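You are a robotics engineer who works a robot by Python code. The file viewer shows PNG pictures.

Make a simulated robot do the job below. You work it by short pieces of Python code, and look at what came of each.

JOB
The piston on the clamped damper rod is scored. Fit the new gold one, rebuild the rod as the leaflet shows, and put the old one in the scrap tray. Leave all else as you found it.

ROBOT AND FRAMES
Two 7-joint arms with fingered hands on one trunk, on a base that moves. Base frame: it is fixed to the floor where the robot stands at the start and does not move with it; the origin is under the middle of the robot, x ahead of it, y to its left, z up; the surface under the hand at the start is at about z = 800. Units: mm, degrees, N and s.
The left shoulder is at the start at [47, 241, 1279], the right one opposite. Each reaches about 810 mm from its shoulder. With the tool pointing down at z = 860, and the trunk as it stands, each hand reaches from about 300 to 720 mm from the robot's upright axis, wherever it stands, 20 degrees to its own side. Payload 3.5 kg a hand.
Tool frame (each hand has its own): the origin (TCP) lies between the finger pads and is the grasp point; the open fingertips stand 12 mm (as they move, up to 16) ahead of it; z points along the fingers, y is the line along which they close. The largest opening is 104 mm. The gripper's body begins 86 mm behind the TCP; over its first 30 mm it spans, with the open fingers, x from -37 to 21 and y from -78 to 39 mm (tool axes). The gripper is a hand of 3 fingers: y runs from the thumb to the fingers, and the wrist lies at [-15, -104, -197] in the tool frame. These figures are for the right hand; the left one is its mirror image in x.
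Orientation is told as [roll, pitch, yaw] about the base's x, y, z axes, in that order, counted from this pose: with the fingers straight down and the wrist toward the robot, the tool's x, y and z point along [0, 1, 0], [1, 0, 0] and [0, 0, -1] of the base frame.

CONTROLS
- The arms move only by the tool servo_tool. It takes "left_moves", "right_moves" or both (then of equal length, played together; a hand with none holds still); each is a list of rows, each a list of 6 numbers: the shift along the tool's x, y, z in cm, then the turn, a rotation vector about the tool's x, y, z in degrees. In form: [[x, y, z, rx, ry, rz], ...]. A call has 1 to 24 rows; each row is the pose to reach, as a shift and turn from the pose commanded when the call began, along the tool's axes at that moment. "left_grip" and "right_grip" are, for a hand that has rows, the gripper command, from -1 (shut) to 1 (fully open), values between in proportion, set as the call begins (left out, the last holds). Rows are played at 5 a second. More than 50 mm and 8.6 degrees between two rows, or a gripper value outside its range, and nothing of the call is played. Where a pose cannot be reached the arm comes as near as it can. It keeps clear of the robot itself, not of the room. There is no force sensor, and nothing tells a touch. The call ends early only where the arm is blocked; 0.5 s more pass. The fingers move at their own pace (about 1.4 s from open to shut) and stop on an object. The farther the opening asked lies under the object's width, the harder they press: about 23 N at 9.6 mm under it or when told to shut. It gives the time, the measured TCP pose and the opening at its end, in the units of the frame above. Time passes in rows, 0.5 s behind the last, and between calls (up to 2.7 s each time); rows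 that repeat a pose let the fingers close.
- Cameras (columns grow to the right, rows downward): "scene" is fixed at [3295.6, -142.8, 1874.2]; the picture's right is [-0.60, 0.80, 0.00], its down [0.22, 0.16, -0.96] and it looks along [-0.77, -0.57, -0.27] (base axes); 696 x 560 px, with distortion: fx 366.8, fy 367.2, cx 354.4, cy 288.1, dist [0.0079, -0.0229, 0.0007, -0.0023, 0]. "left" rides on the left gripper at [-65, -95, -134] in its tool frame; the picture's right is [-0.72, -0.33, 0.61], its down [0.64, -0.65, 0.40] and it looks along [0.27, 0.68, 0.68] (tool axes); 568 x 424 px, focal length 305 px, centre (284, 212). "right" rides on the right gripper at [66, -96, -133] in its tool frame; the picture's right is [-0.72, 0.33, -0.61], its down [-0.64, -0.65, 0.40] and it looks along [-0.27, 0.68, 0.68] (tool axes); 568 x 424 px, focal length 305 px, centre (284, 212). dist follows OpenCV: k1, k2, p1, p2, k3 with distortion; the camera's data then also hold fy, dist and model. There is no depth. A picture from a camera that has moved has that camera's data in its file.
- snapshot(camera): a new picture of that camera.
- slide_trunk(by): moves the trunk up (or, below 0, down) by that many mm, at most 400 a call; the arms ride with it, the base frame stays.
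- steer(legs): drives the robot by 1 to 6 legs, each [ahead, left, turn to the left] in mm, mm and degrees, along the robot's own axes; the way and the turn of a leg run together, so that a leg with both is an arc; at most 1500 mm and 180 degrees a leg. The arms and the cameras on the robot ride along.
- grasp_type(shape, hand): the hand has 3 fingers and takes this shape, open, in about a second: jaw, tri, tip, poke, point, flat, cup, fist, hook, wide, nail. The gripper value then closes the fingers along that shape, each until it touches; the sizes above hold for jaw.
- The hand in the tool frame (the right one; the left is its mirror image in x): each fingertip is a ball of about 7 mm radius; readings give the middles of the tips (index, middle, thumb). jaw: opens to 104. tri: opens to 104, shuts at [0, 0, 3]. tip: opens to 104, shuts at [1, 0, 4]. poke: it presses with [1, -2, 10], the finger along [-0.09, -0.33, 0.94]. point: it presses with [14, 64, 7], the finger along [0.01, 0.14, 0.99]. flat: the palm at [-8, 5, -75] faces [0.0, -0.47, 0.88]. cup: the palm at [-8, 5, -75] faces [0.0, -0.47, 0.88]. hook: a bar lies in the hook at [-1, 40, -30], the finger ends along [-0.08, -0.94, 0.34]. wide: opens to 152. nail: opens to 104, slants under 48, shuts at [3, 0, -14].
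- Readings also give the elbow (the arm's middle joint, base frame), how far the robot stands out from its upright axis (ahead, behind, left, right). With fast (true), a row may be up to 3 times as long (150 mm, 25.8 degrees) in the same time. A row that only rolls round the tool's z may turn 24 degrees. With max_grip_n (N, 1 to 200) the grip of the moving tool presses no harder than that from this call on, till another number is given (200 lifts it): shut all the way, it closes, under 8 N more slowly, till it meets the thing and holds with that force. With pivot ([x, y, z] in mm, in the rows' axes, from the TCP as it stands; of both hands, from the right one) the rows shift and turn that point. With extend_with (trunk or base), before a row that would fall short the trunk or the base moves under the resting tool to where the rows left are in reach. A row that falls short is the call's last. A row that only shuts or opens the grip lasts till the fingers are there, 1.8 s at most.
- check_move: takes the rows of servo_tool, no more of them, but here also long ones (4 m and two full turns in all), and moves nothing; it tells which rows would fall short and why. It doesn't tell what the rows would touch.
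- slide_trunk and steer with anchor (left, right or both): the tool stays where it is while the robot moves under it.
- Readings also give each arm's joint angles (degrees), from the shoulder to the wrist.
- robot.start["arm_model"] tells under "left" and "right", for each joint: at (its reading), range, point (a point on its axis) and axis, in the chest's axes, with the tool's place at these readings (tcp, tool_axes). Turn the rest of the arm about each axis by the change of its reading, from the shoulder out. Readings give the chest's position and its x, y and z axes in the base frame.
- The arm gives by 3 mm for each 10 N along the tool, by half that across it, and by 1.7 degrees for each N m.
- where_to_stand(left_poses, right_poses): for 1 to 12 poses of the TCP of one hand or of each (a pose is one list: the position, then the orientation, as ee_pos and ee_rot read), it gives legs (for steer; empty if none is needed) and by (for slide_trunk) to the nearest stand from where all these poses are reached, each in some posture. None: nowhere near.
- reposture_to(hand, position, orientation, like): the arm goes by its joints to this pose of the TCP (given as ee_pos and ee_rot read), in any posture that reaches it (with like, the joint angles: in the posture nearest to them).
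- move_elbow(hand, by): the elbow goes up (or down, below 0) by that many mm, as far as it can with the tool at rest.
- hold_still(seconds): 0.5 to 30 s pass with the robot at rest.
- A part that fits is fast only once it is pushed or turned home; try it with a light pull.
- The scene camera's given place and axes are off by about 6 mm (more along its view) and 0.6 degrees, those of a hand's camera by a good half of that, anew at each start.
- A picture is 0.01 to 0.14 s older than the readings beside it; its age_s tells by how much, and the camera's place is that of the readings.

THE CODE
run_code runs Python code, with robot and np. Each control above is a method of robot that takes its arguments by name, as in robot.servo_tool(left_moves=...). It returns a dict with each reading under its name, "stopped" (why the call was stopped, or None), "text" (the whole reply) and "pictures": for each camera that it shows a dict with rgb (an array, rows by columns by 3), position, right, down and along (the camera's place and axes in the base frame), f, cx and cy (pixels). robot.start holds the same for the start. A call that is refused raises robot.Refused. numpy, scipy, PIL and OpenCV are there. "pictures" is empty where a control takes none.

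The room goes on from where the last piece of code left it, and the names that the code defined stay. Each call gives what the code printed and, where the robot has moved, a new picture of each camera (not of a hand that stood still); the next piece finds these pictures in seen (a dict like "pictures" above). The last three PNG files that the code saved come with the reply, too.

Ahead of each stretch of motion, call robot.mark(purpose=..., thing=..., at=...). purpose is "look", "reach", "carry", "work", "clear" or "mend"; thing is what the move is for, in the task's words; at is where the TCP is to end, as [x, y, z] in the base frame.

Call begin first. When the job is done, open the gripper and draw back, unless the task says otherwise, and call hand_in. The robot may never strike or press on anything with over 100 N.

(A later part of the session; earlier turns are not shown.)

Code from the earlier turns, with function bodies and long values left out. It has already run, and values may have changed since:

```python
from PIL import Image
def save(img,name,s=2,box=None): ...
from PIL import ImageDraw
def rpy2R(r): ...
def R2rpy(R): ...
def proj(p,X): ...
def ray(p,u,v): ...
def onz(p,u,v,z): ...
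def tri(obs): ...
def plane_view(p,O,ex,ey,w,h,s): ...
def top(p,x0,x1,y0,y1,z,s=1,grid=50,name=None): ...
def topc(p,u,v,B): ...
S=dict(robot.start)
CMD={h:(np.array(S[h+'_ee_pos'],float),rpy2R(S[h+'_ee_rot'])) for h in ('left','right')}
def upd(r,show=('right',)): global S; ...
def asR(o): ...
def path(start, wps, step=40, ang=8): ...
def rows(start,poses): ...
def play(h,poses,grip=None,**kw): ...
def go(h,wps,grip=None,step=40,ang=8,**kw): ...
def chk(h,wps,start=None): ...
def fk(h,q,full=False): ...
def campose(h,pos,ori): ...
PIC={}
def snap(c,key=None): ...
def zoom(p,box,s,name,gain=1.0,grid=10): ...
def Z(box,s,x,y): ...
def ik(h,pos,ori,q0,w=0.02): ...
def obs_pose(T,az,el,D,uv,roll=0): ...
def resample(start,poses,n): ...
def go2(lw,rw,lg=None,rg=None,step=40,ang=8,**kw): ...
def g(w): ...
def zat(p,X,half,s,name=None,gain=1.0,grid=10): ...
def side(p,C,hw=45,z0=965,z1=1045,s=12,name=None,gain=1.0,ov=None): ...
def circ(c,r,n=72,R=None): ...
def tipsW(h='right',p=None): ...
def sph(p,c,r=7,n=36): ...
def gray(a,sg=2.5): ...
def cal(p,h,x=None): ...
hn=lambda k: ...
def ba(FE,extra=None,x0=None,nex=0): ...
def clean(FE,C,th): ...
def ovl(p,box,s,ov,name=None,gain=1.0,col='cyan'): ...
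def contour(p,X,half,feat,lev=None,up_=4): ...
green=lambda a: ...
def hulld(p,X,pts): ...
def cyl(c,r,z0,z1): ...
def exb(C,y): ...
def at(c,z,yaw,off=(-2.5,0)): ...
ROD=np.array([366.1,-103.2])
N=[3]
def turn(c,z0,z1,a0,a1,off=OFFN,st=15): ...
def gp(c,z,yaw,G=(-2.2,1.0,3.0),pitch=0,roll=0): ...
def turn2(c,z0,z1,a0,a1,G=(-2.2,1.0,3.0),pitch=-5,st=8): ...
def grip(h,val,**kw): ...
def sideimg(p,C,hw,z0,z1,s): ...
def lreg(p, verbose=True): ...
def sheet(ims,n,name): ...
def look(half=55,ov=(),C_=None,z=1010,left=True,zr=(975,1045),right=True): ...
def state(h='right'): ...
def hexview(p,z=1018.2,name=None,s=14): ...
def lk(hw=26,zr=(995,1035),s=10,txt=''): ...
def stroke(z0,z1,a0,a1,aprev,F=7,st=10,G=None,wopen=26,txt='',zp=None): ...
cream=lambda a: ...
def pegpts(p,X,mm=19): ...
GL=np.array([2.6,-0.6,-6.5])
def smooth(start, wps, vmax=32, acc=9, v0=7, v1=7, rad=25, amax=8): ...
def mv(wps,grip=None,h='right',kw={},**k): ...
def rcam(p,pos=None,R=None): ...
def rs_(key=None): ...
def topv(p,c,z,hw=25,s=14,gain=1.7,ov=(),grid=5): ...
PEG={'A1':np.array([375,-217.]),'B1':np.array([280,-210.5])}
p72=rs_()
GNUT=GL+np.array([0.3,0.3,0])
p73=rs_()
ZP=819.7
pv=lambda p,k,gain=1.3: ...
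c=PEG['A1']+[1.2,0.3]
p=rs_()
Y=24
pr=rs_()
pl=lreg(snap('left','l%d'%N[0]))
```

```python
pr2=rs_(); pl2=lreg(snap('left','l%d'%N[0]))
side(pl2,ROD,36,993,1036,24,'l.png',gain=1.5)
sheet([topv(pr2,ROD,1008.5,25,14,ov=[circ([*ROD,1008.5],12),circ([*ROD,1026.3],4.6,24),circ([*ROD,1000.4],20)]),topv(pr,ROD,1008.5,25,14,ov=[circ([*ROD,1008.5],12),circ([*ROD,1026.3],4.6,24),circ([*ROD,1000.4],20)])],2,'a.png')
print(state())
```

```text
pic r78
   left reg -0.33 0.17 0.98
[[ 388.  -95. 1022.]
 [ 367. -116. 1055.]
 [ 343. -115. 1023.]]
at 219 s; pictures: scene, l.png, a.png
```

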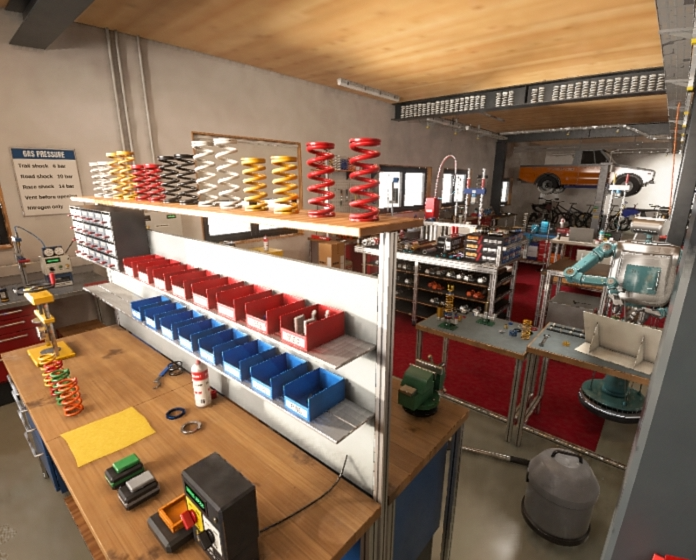

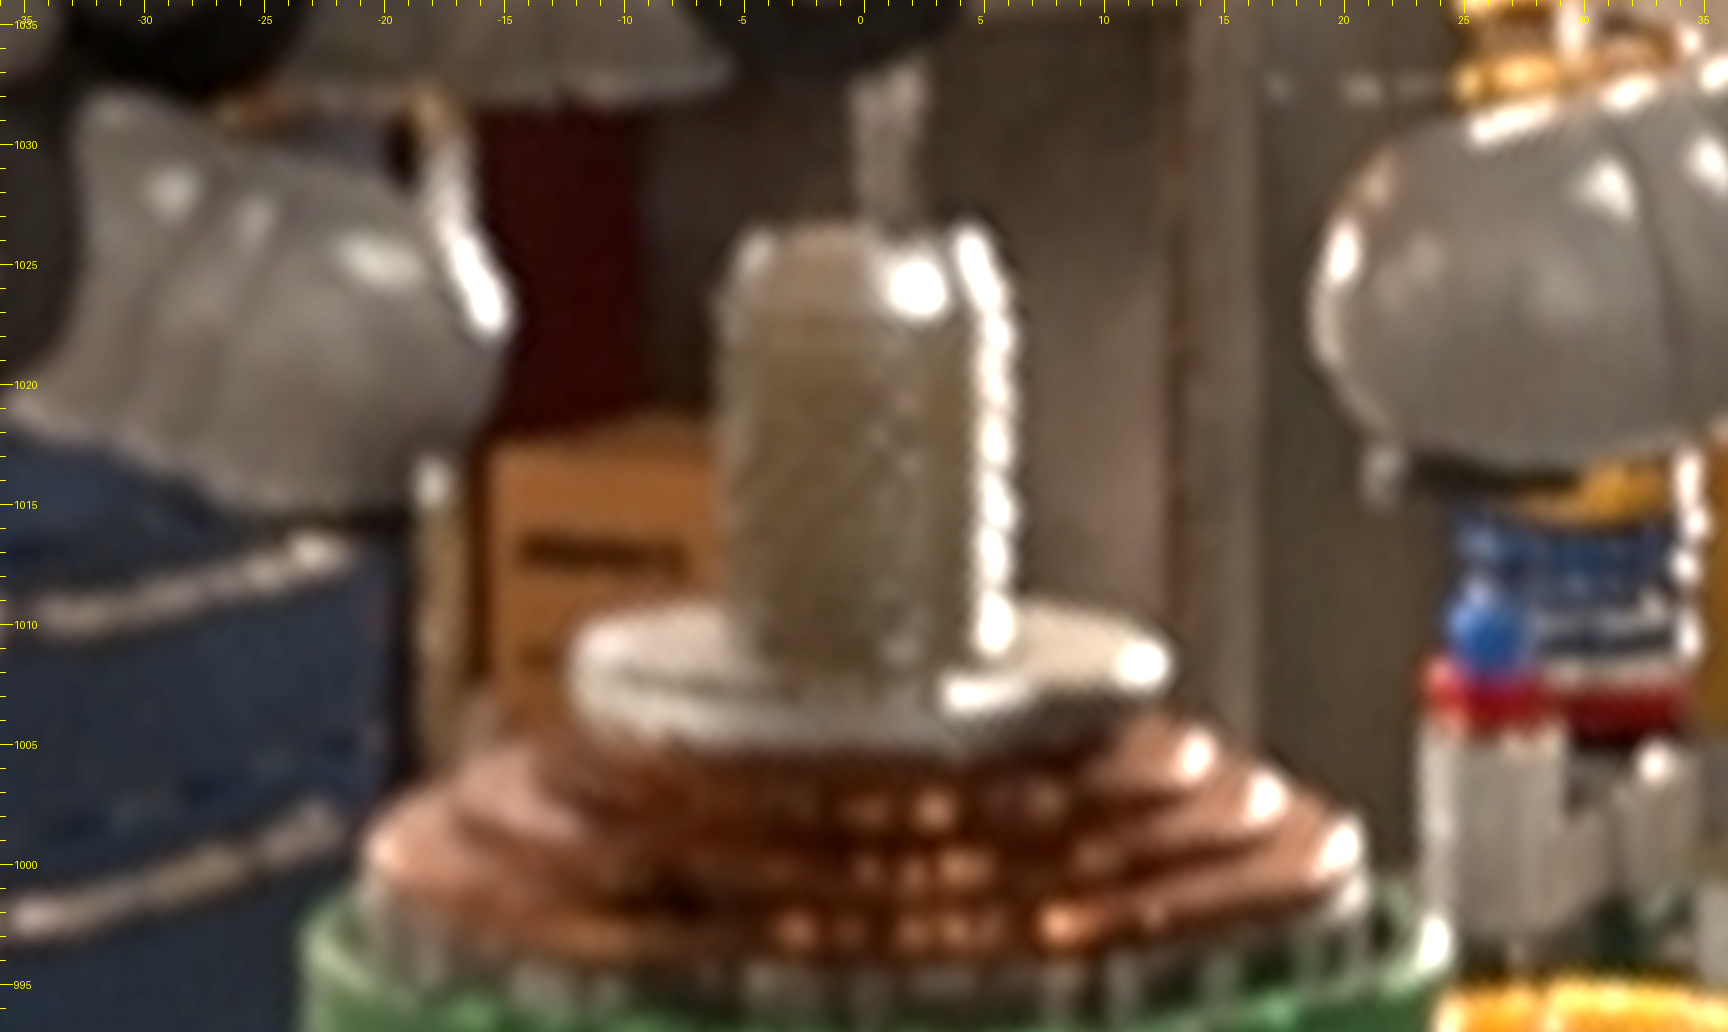

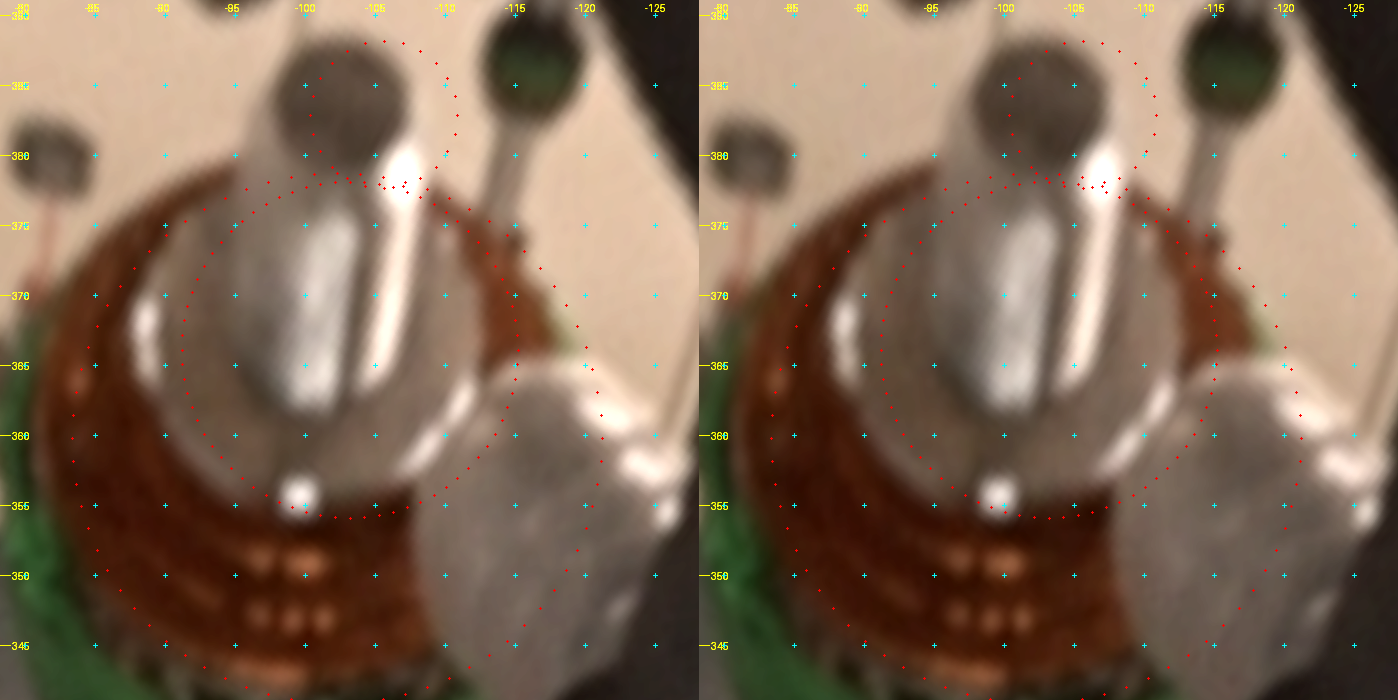

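```python
def toolcam(p):
    q=rcam(p,np.zeros(3),np.eye(3)); return q
def toolv(p,z,c=(2.5,0),hx=24,hy=38,s=11,gain=1.7,ov=()):
    q=toolcam(p)  # x to the left, y up (as seen from above)
    a=plane_view(q,[c[0]+hx,c[1]+hy,z],[-1,0,0],[0,-1,0],2*hx,2*hy,s)
    im=Image.fromarray(np.clip(a*gain,0,255).astype('u1')); d=ImageDraw.Draw(im)
    f=lambda x,y:((c[0]+hx-x)*s,(c[1]+hy-y)*s)
    for x in range(-30,35,5):
        d.text((f(x,0)[0]-6,2),str(x),fill='yellow')
        for y in range(-40,45,5):
            a_,b_=f(x,y); d.line([(a_-2,b_),(a_+2,b_)],fill='cyan'); d.line([(a_,b_-2),(a_,b_+2)],fill='cyan')
    for y in range(-40,45,5): d.text((2,f(0,y)[1]-5),str(y),fill='yellow')
    for X in ov:
        v=np.atleast_2d(X)-q['position']; Yy=q['position']+v*((z-q['position'][2])/v[:,2])[:,None]
        for x,y,_ in Yy:
            a_,b_=f(x,y); d.ellipse([a_-1,b_-1,a_+1,b_+1],fill='red')
    d.text((30,20),'z=%.1f'%z,fill='white')
    return im
q=toolcam(pr2)
def tsph(c,r): return sph(q,np.array(c,float),r,48)
sheet([toolv(pr2,-12.5,ov=[tsph([2.6,23.8,-12.5],7.3),tsph([2.6,-25.4,-14.0],7.8)]),toolv(PIC['r76'],-12.5,ov=[tsph([2.6,23.8,-12.5],7.3),tsph([2.6,-25.4,-14.0],7.8)]),toolv(p72,-12.5,ov=[tsph([2.6,15.3,-12.5],7.3),tsph([2.6,-15,-14.5],7.8)])],3,'a.png')
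```

```text
at 219 s; pictures: a.png
```

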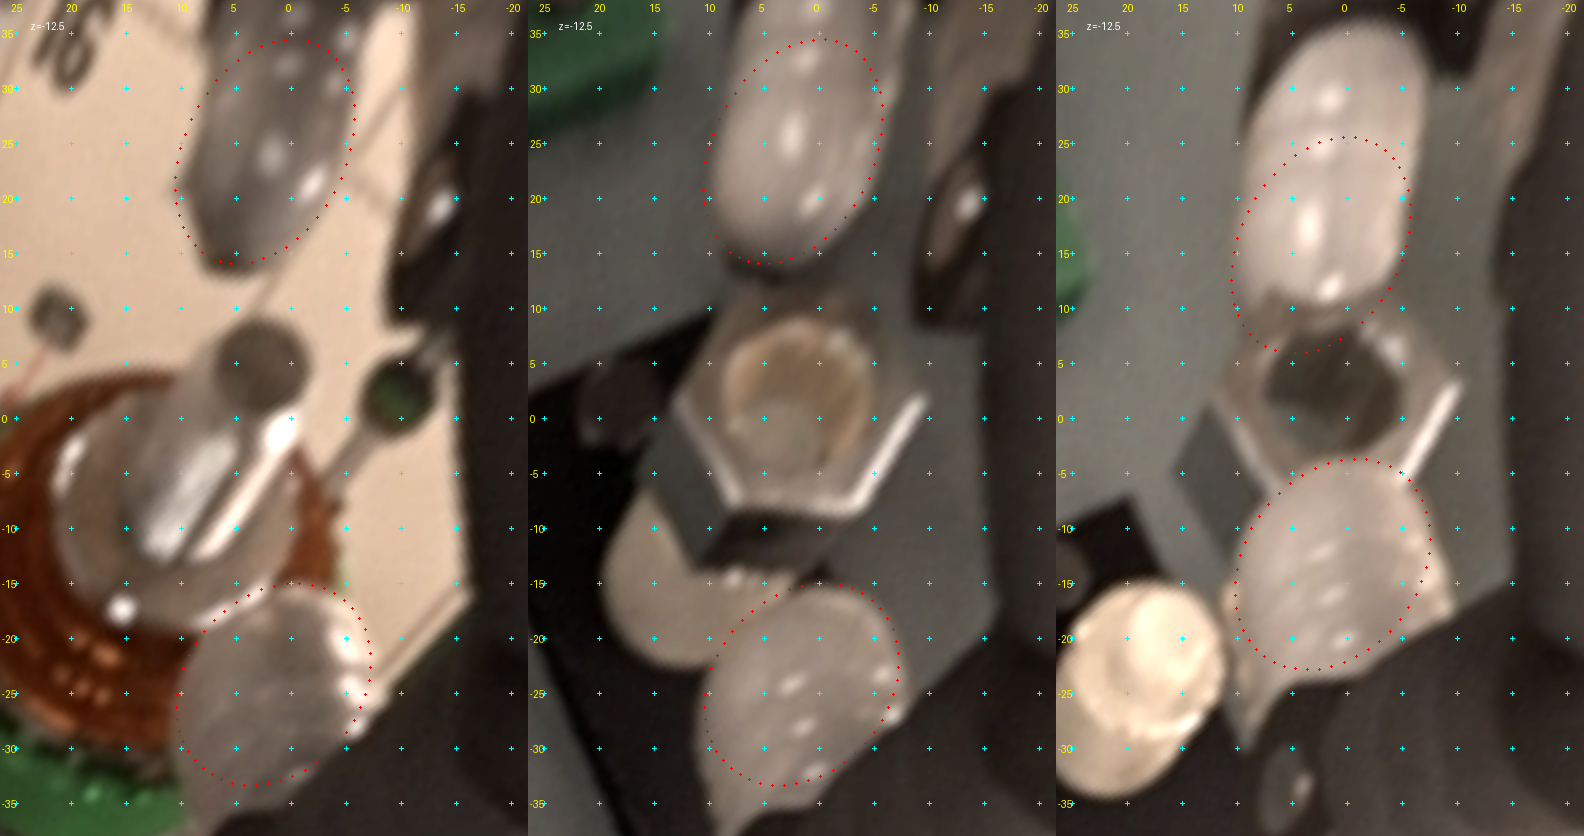

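```python
PT=-2.5
GS=np.array([2.6,-0.6,-6.5])
def txy(yaw,dx,dy): return (rpy2R([0,0,yaw])@np.array([dx,dy,0]))[:2]
CR=ROD+txy(Y,2.4,1.5); print(CR)
def view(r=None,z=None,zr=(993,1036),extra=()):
    pr=rs_(); pl=lreg(snap('left','l%d'%N[0]),False)
    a=side(pl,ROD,36,zr[0],zr[1],17.5,None,gain=1.5)
    ov=[circ([2.6,-0.3,z],r)] if r else []
    b=toolv(pr,z if z is not None else -7,hx=26,hy=34,s=11,ov=ov)
    im=Image.new('RGB',(a.width+b.width,max(a.height,b.height))); im.paste(a,(0,0)); im.paste(b,(a.width,0)); 
    NV[0]+=1; im.save('w%d.png'%(NV[0]%3)); print('   w',S['right_gripper_width'],S['right_fingertips']); return pr,pl
NV=[0]
robot.mark(purpose="reach",thing="washer",at=list(gp(CR,1006.4,Y,GS,PT)[0]))
go('right',[gp(CR,1011,Y,GS,PT)+(5,),gp(CR,1006.4,Y,GS,PT)+(3,)],grip=g(27))
view(12,-8.6)
```

```text
[ 366.49415024 -100.39738594]
right t 220.6 stop None pos [367.2, -102.4, 999.8] rot [-0.1, -2.4, 24.1] w 27.8 q [33.9, 42.1, -69.4, 124.4, 13.9, -68.6, 53.3]
   err [-1.2  0.  -0.1] [-0.1  0.1  0.1]
pic r79
   w 27.8 [[2.5, 20.2, -14.1], [-9.0, -4.2, -48.2], [2.1, -21.7, -15.3]]
at 221 s; pictures: scene, right, w1.png
```

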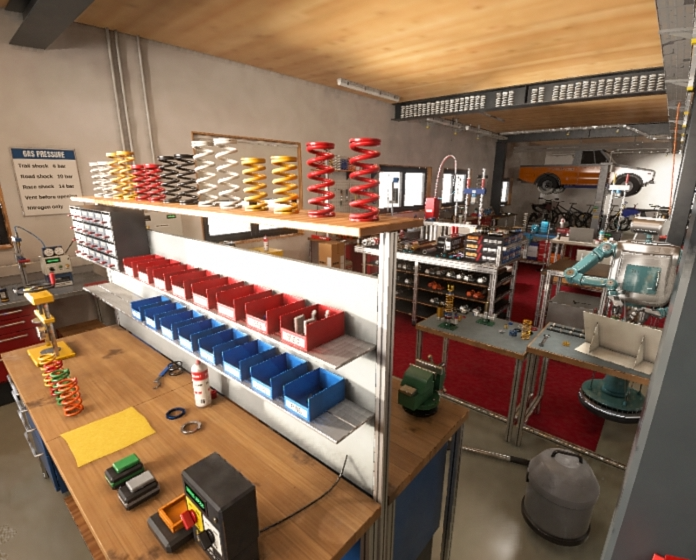

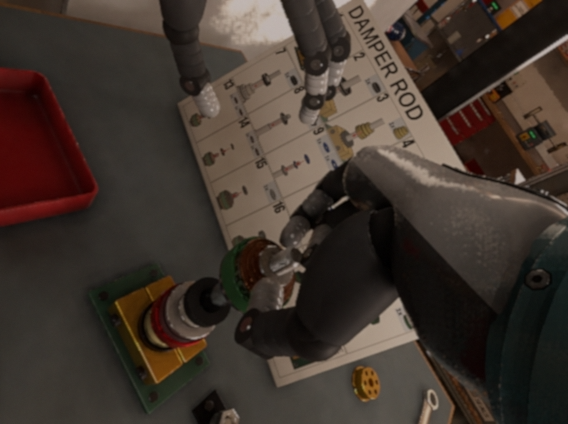

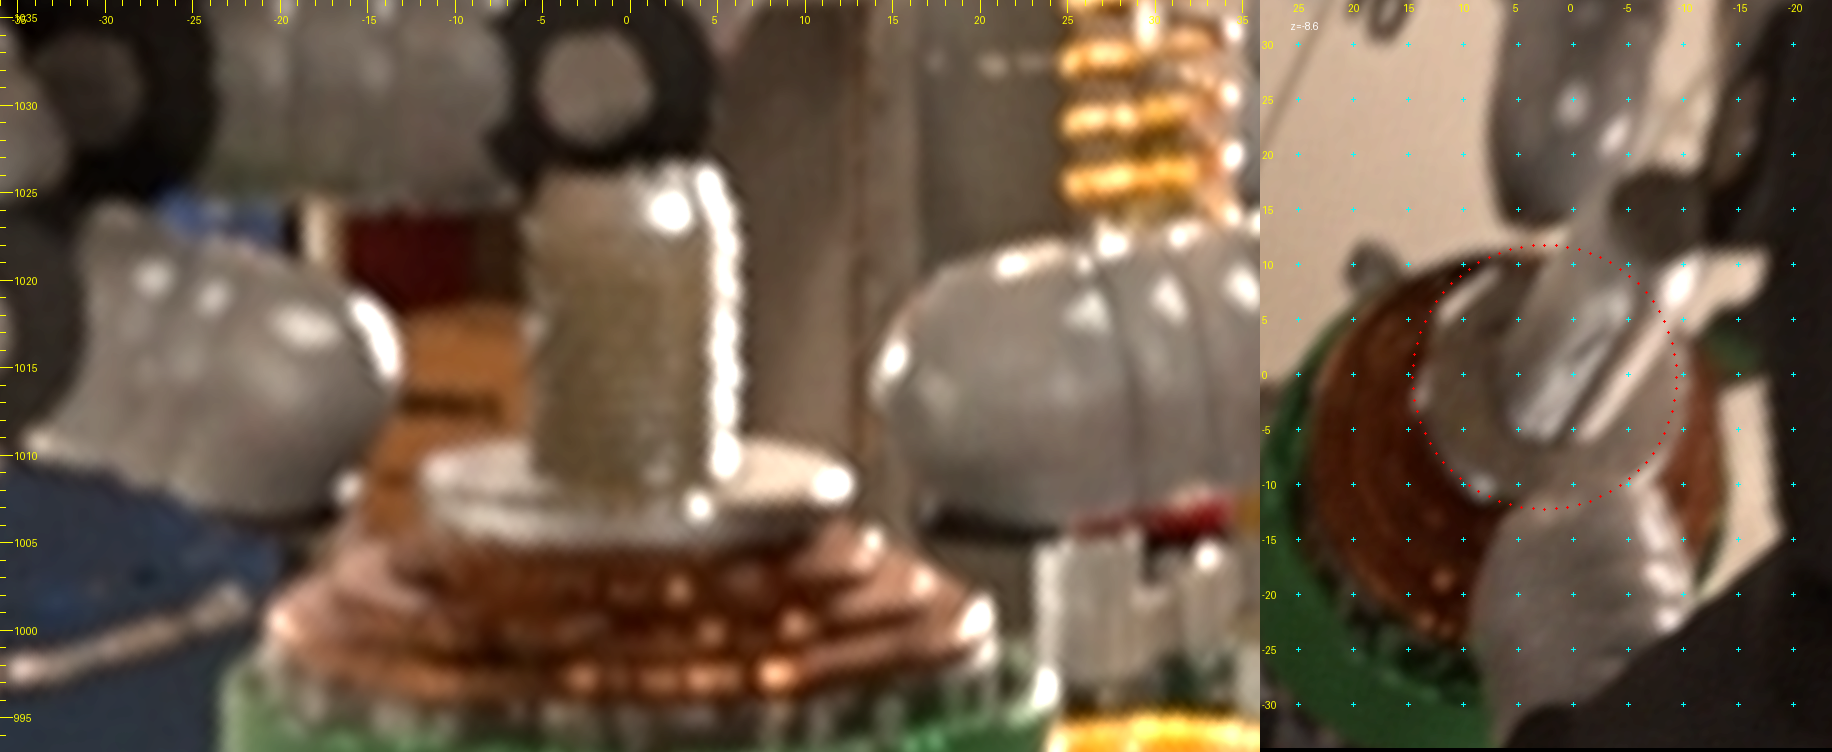

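```python
CR=CR+txy(Y,-0.5,0.2)
go('right',[gp(CR,1006.1,Y,GS,PT)],grip=-1,max_grip_n=4)
grip('right',-1)
view(12,-8.9)
robot.mark(purpose="carry",thing="washer",at=list(gp(CR,1013,Y,GS,PT)[0]))
go('right',[gp(CR,1013,Y,GS,PT)+(3.5,)])
view(12,-8.9)
```

```text
right t 221.9 stop None pos [367.9, -104.1, 998.4] rot [0.0, -2.5, 24.0] w 12.6 q [33.9, 42.3, -69.4, 124.3, 14.0, -68.4, 53.3]
   err [-0.8 -1.3 -1.2] [0. 0. 0.]
right t 222.7 stop None pos [369.1, -104.2, 1000.2] rot [-0.1, -2.5, 24.0] w 8.6 q [34.0, 42.3, -69.3, 124.3, 14.0, -68.4, 53.2]
   tips [[4.3, 10.2, -13.7], [-8.8, -3.1, -54.5], [3.0, -12.3, -15.4]] [[376.1, -96.3, 1014.3], [367.6, -114.4, 1054.5], [356.0, -106.7, 1015.0]]
pic r80
   w 8.6 [[4.3, 10.2, -13.7], [-8.8, -3.1, -54.5], [3.0, -12.3, -15.4]]
right t 223.5 stop None pos [368.2, -103.8, 1004.2] rot [0.0, -2.4, 23.9] w 7.0 q [34.4, 42.5, -68.9, 125.2, 14.8, -69.4, 53.1]
   err [-0.5 -1.  -2.3] [-0.   0.1 -0.1]
pic r81
   w 7.0 [[2.4, 9.8, -13.1], [-8.8, -3.1, -54.5], [3.0, -12.3, -15.4]]
at 224 s; pictures: scene, right, w2.png, w0.png
```

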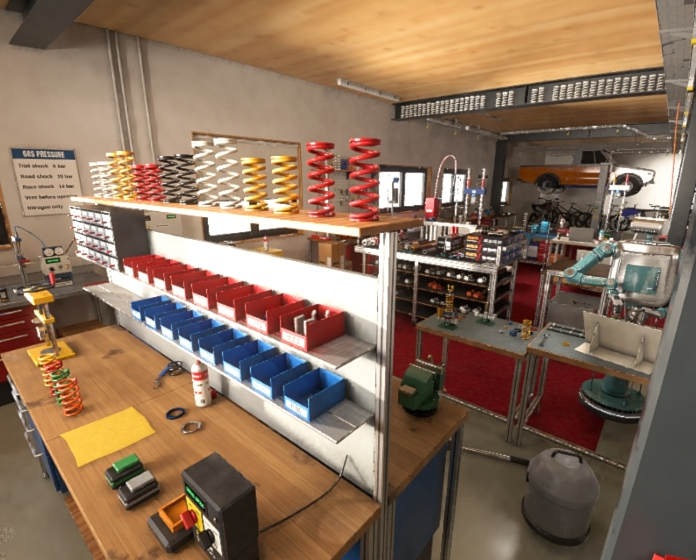

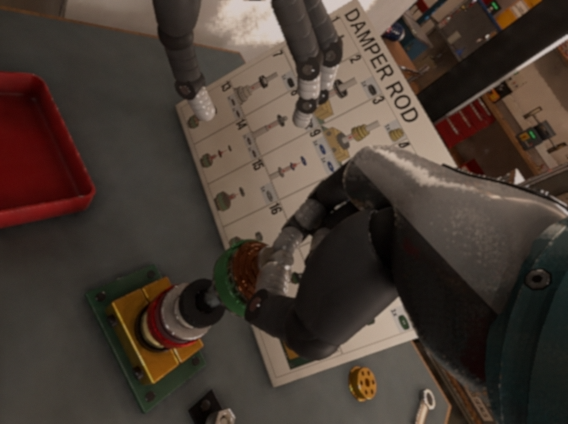

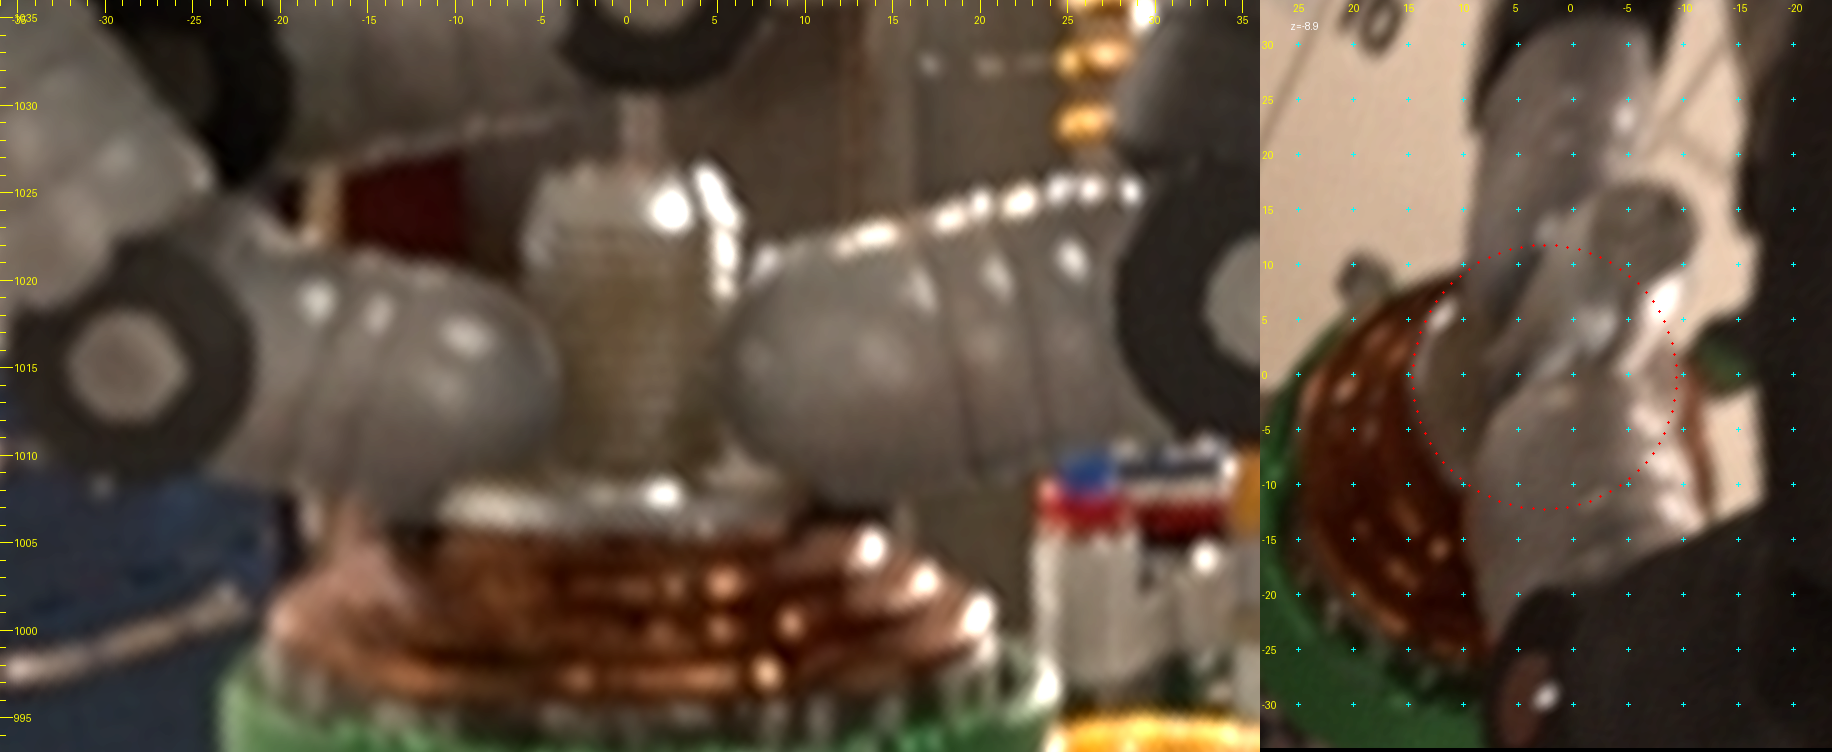

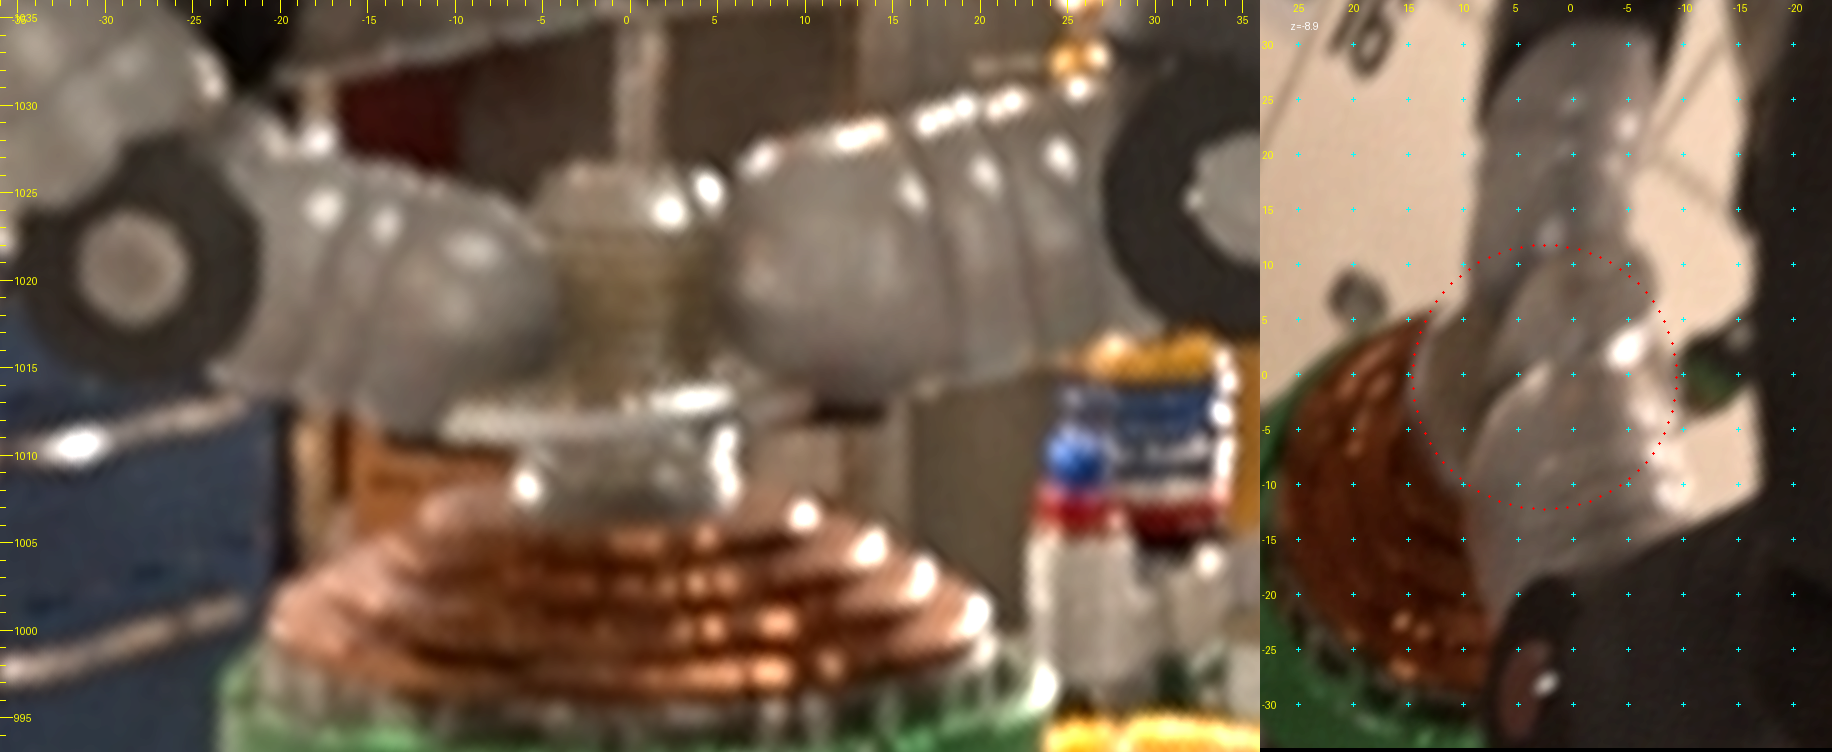

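```python
grip('right',g(15.5))
view(12,-8.9)
```

```text
right t 224.4 stop None pos [367.2, -104.1, 1006.4] rot [0.0, -2.4, 23.9] w 16.3 q [34.4, 42.6, -68.9, 125.4, 14.8, -69.4, 53.1]
   tips [[3.2, 16.1, -13.5], [-8.3, -3.2, -46.6], [2.6, -15.8, -15.1]] [[380.1, -94.9, 1020.6], [365.9, -113.8, 1052.8], [351.1, -108.4, 1020.8]]
pic r82
   w 16.3 [[3.2, 16.1, -13.5], [-8.3, -3.2, -46.6], [2.6, -15.8, -15.1]]
at 225 s; pictures: scene, right, w1.png
```

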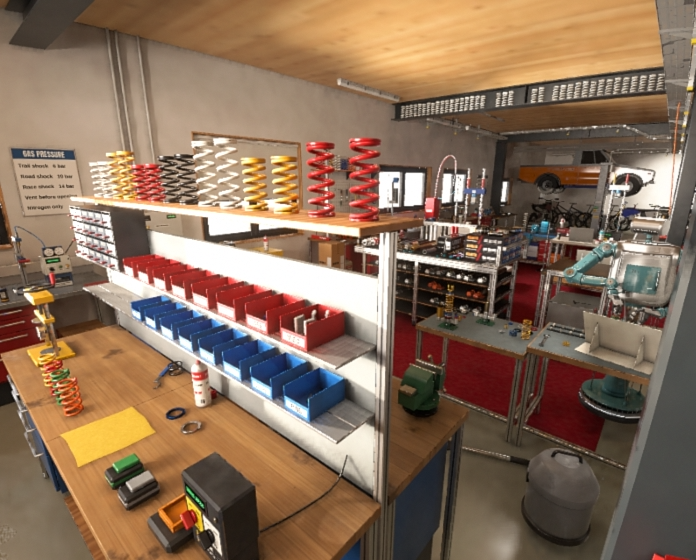

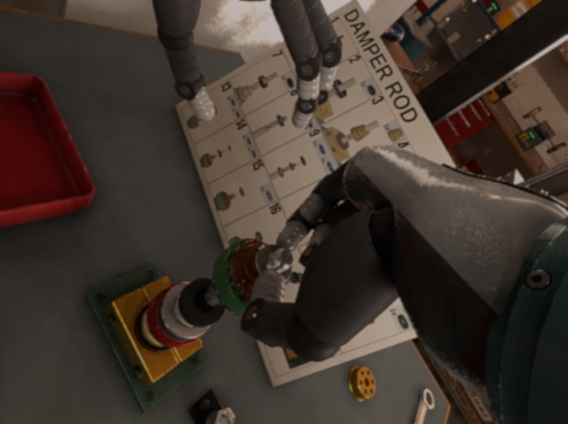

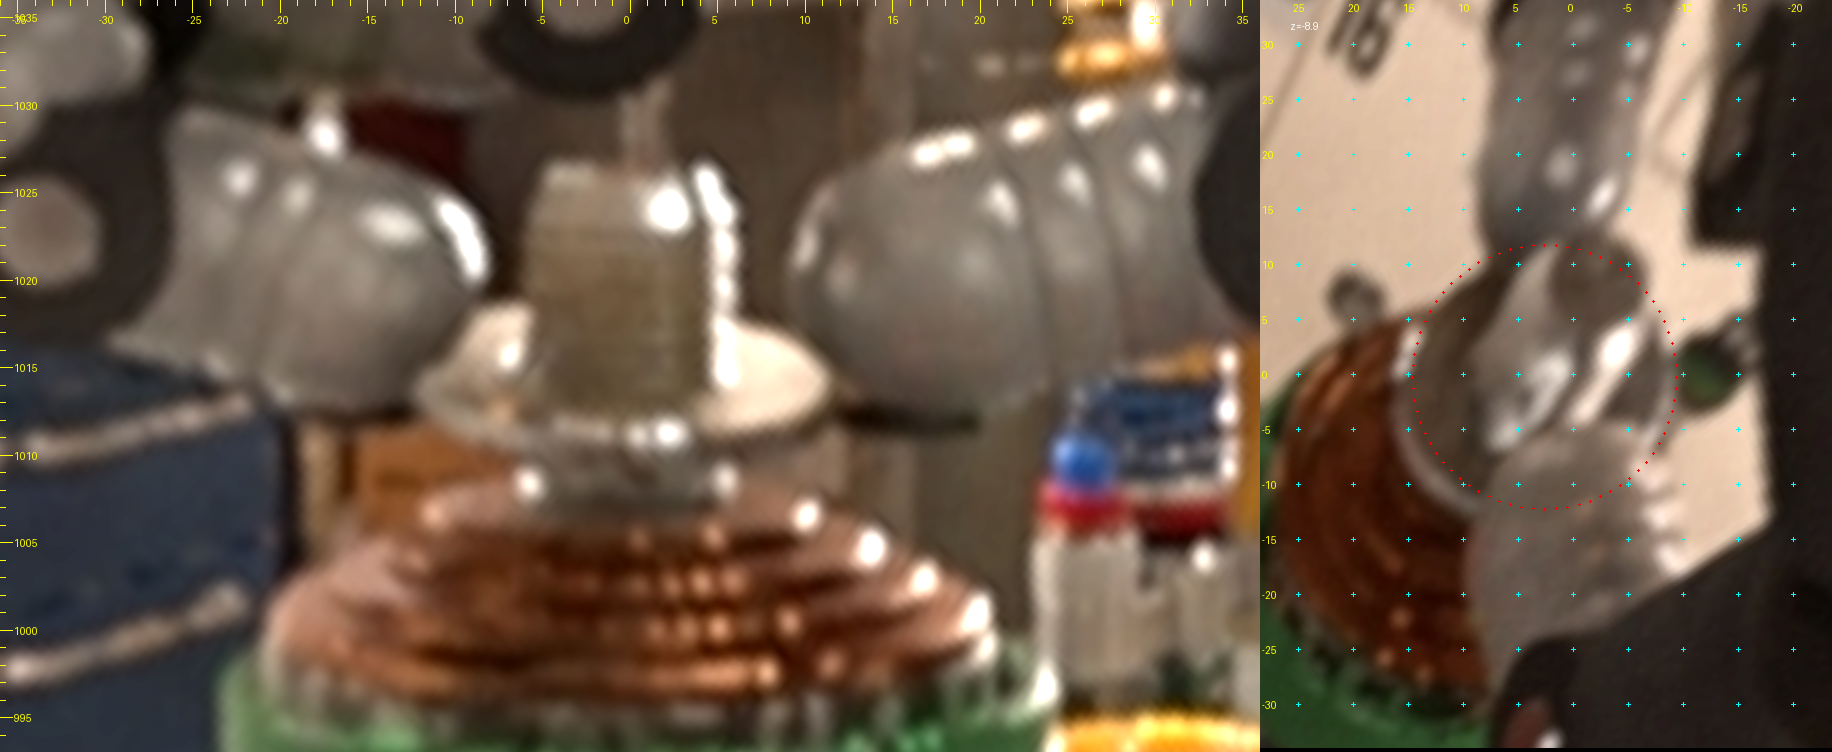

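```python
grip('right',g(10.5))
go('right',[gp(CR,1018,Y,GS,PT)+(2.5,)])
view(12,-8.9)
```

```text
right t 225.2 stop None pos [367.2, -104.2, 1006.5] rot [0.0, -2.5, 24.1] w 16.0 q [34.4, 42.6, -68.9, 125.4, 14.8, -69.4, 53.1]
   tips [[3.2, 16.1, -13.5], [-9.6, -3.4, -50.6], [2.6, -15.8, -15.1]] [[380.0, -95.0, 1020.7], [366.0, -115.3, 1056.9], [351.1, -108.5, 1020.9]]
right t 226.0 stop None pos [366.5, -104.9, 1011.0] rot [0.0, -2.5, 24.1] w 15.8 q [34.7, 42.8, -68.6, 126.1, 15.4, -70.1, 53.0]
   err [-2.2 -2.1 -0.5] [ 0.  -0.   0.1]
pic r83
   w 15.8 [[3.2, 16.1, -13.5], [-8.8, -3.4, -54.9], [2.4, -16.1, -14.2]]
at 226 s; pictures: scene, right, w2.png
```

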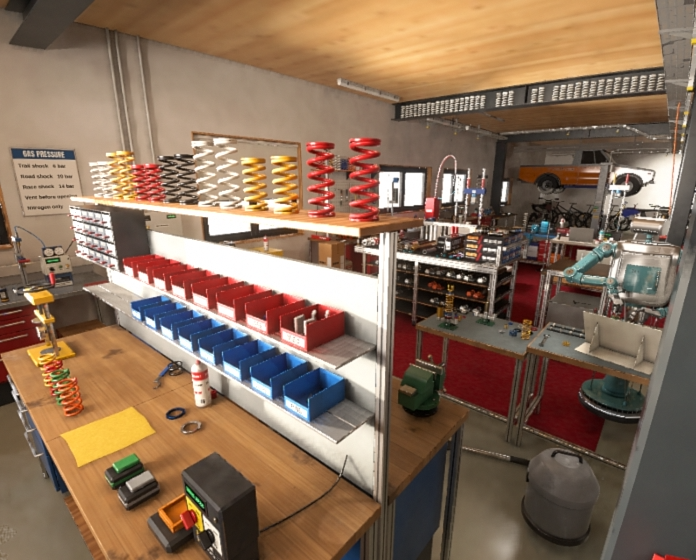

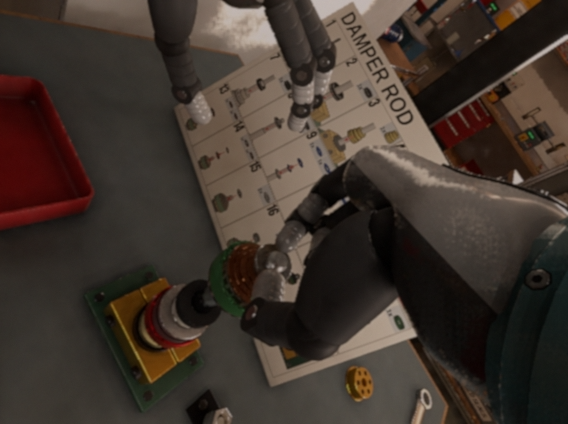

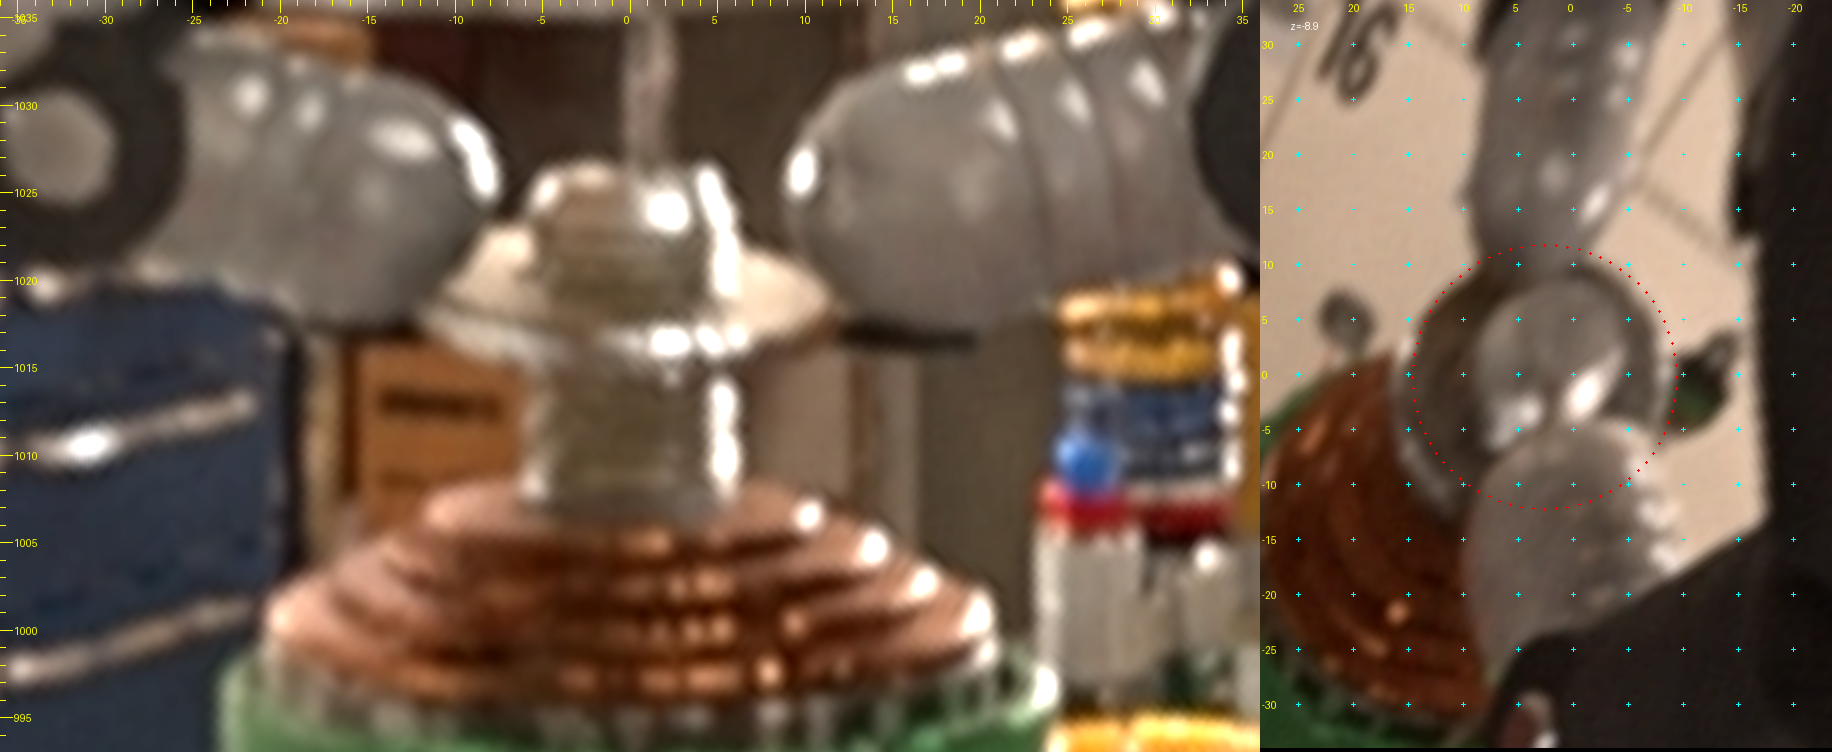

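```python
grip('right',g(10),max_grip_n=12)
view(12,-8.9)
```

```text
right t 226.7 stop None pos [366.3, -104.9, 1010.9] rot [0.0, -2.5, 24.1] w 16.0 q [34.7, 42.7, -68.6, 126.1, 15.4, -70.1, 53.0]
   tips [[2.3, 15.9, -13.9], [-9.0, -3.5, -56.8], [2.9, -16.0, -14.8]] [[379.3, -96.6, 1025.5], [364.5, -115.6, 1067.5], [349.9, -109.0, 1025.0]]
pic r84
   w 16.0 [[2.3, 15.9, -13.9], [-9.0, -3.5, -56.8], [2.9, -16.0, -14.8]]
at 227 s; pictures: scene, w0.png
```

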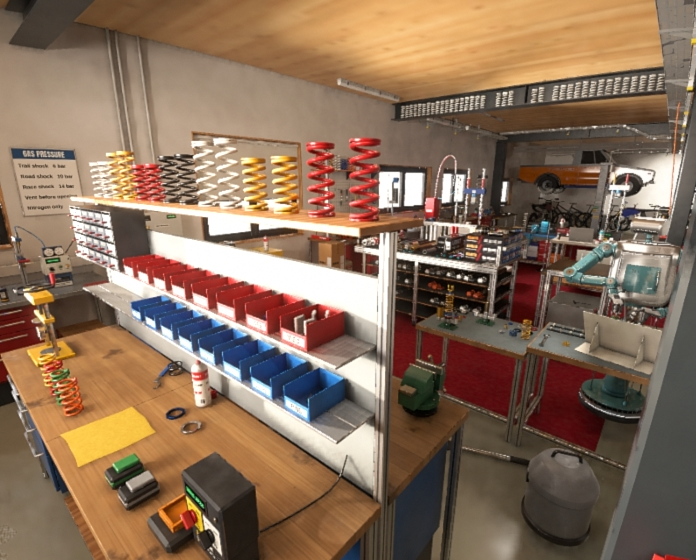

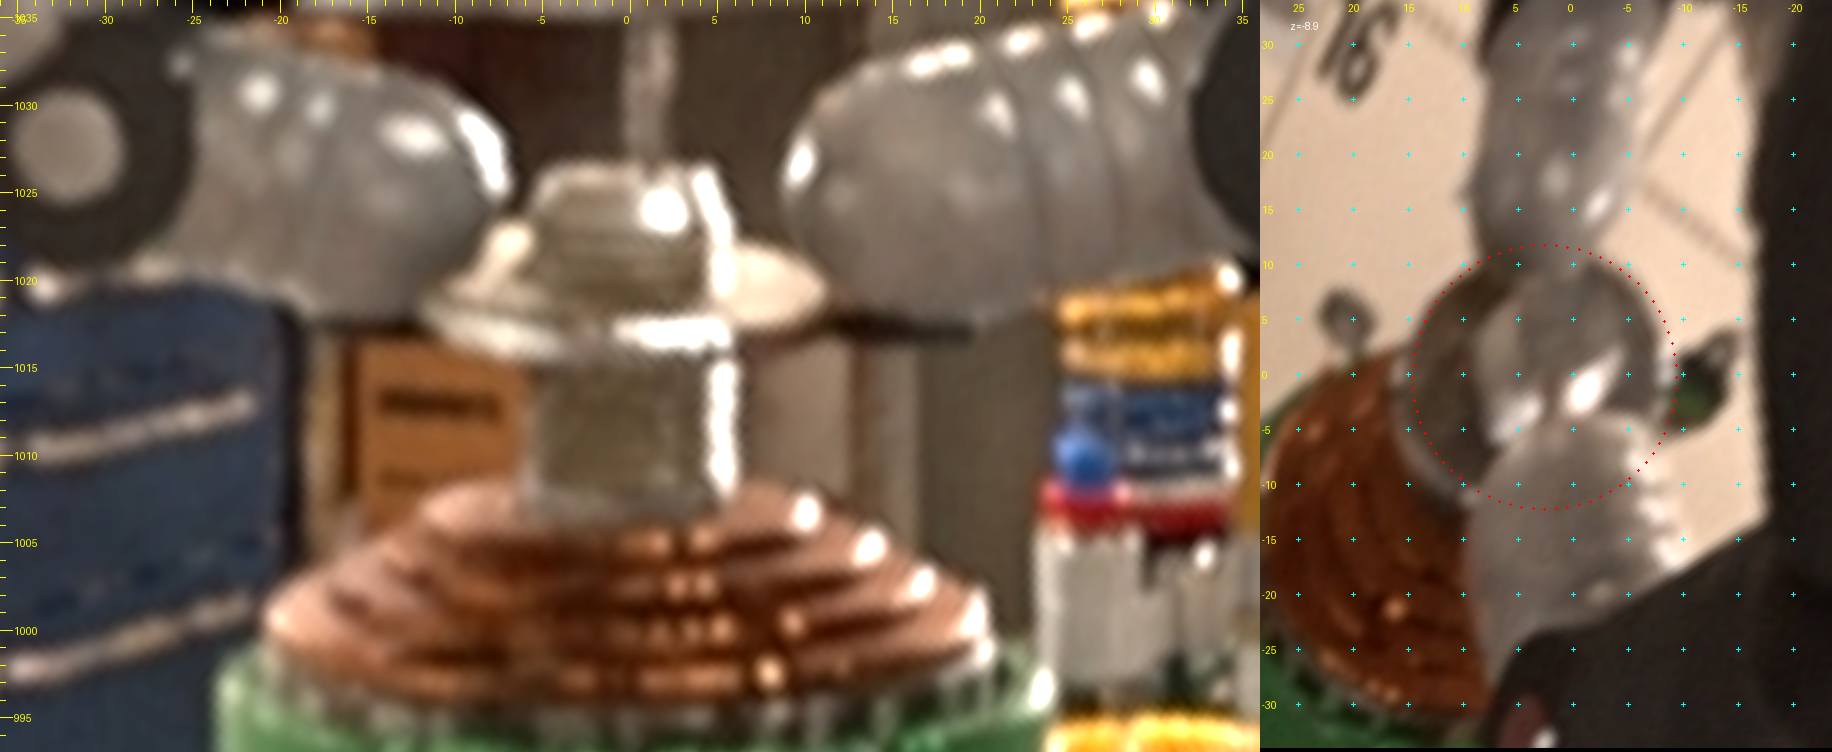

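```python
go('right',[gp(CR,1025.3,Y,GS,PT)+(2.5,)])
view(12,-8.4,zr=(1003,1046))
robot.hold_still(seconds=2)
view(12,-8.4,zr=(1003,1046))
```

```text
right t 227.8 stop None pos [368.1, -104.0, 1015.9] rot [0.0, -2.5, 24.1] w 14.9 q [35.2, 42.7, -68.3, 126.8, 16.1, -71.1, 52.9]
   err [-0.6 -1.2 -2.9] [ 0.  -0.   0.1]
pic r85
   w 14.9 [[2.3, 15.9, -13.9], [-9.3, -2.7, -57.7], [2.6, -16.4, -13.9]]
pic r86
   w 14.9 [[2.3, 15.9, -13.9], [-9.3, -2.7, -57.7], [2.6, -16.4, -13.9]]
at 230 s; pictures: scene, right, w1.png, w2.png
```

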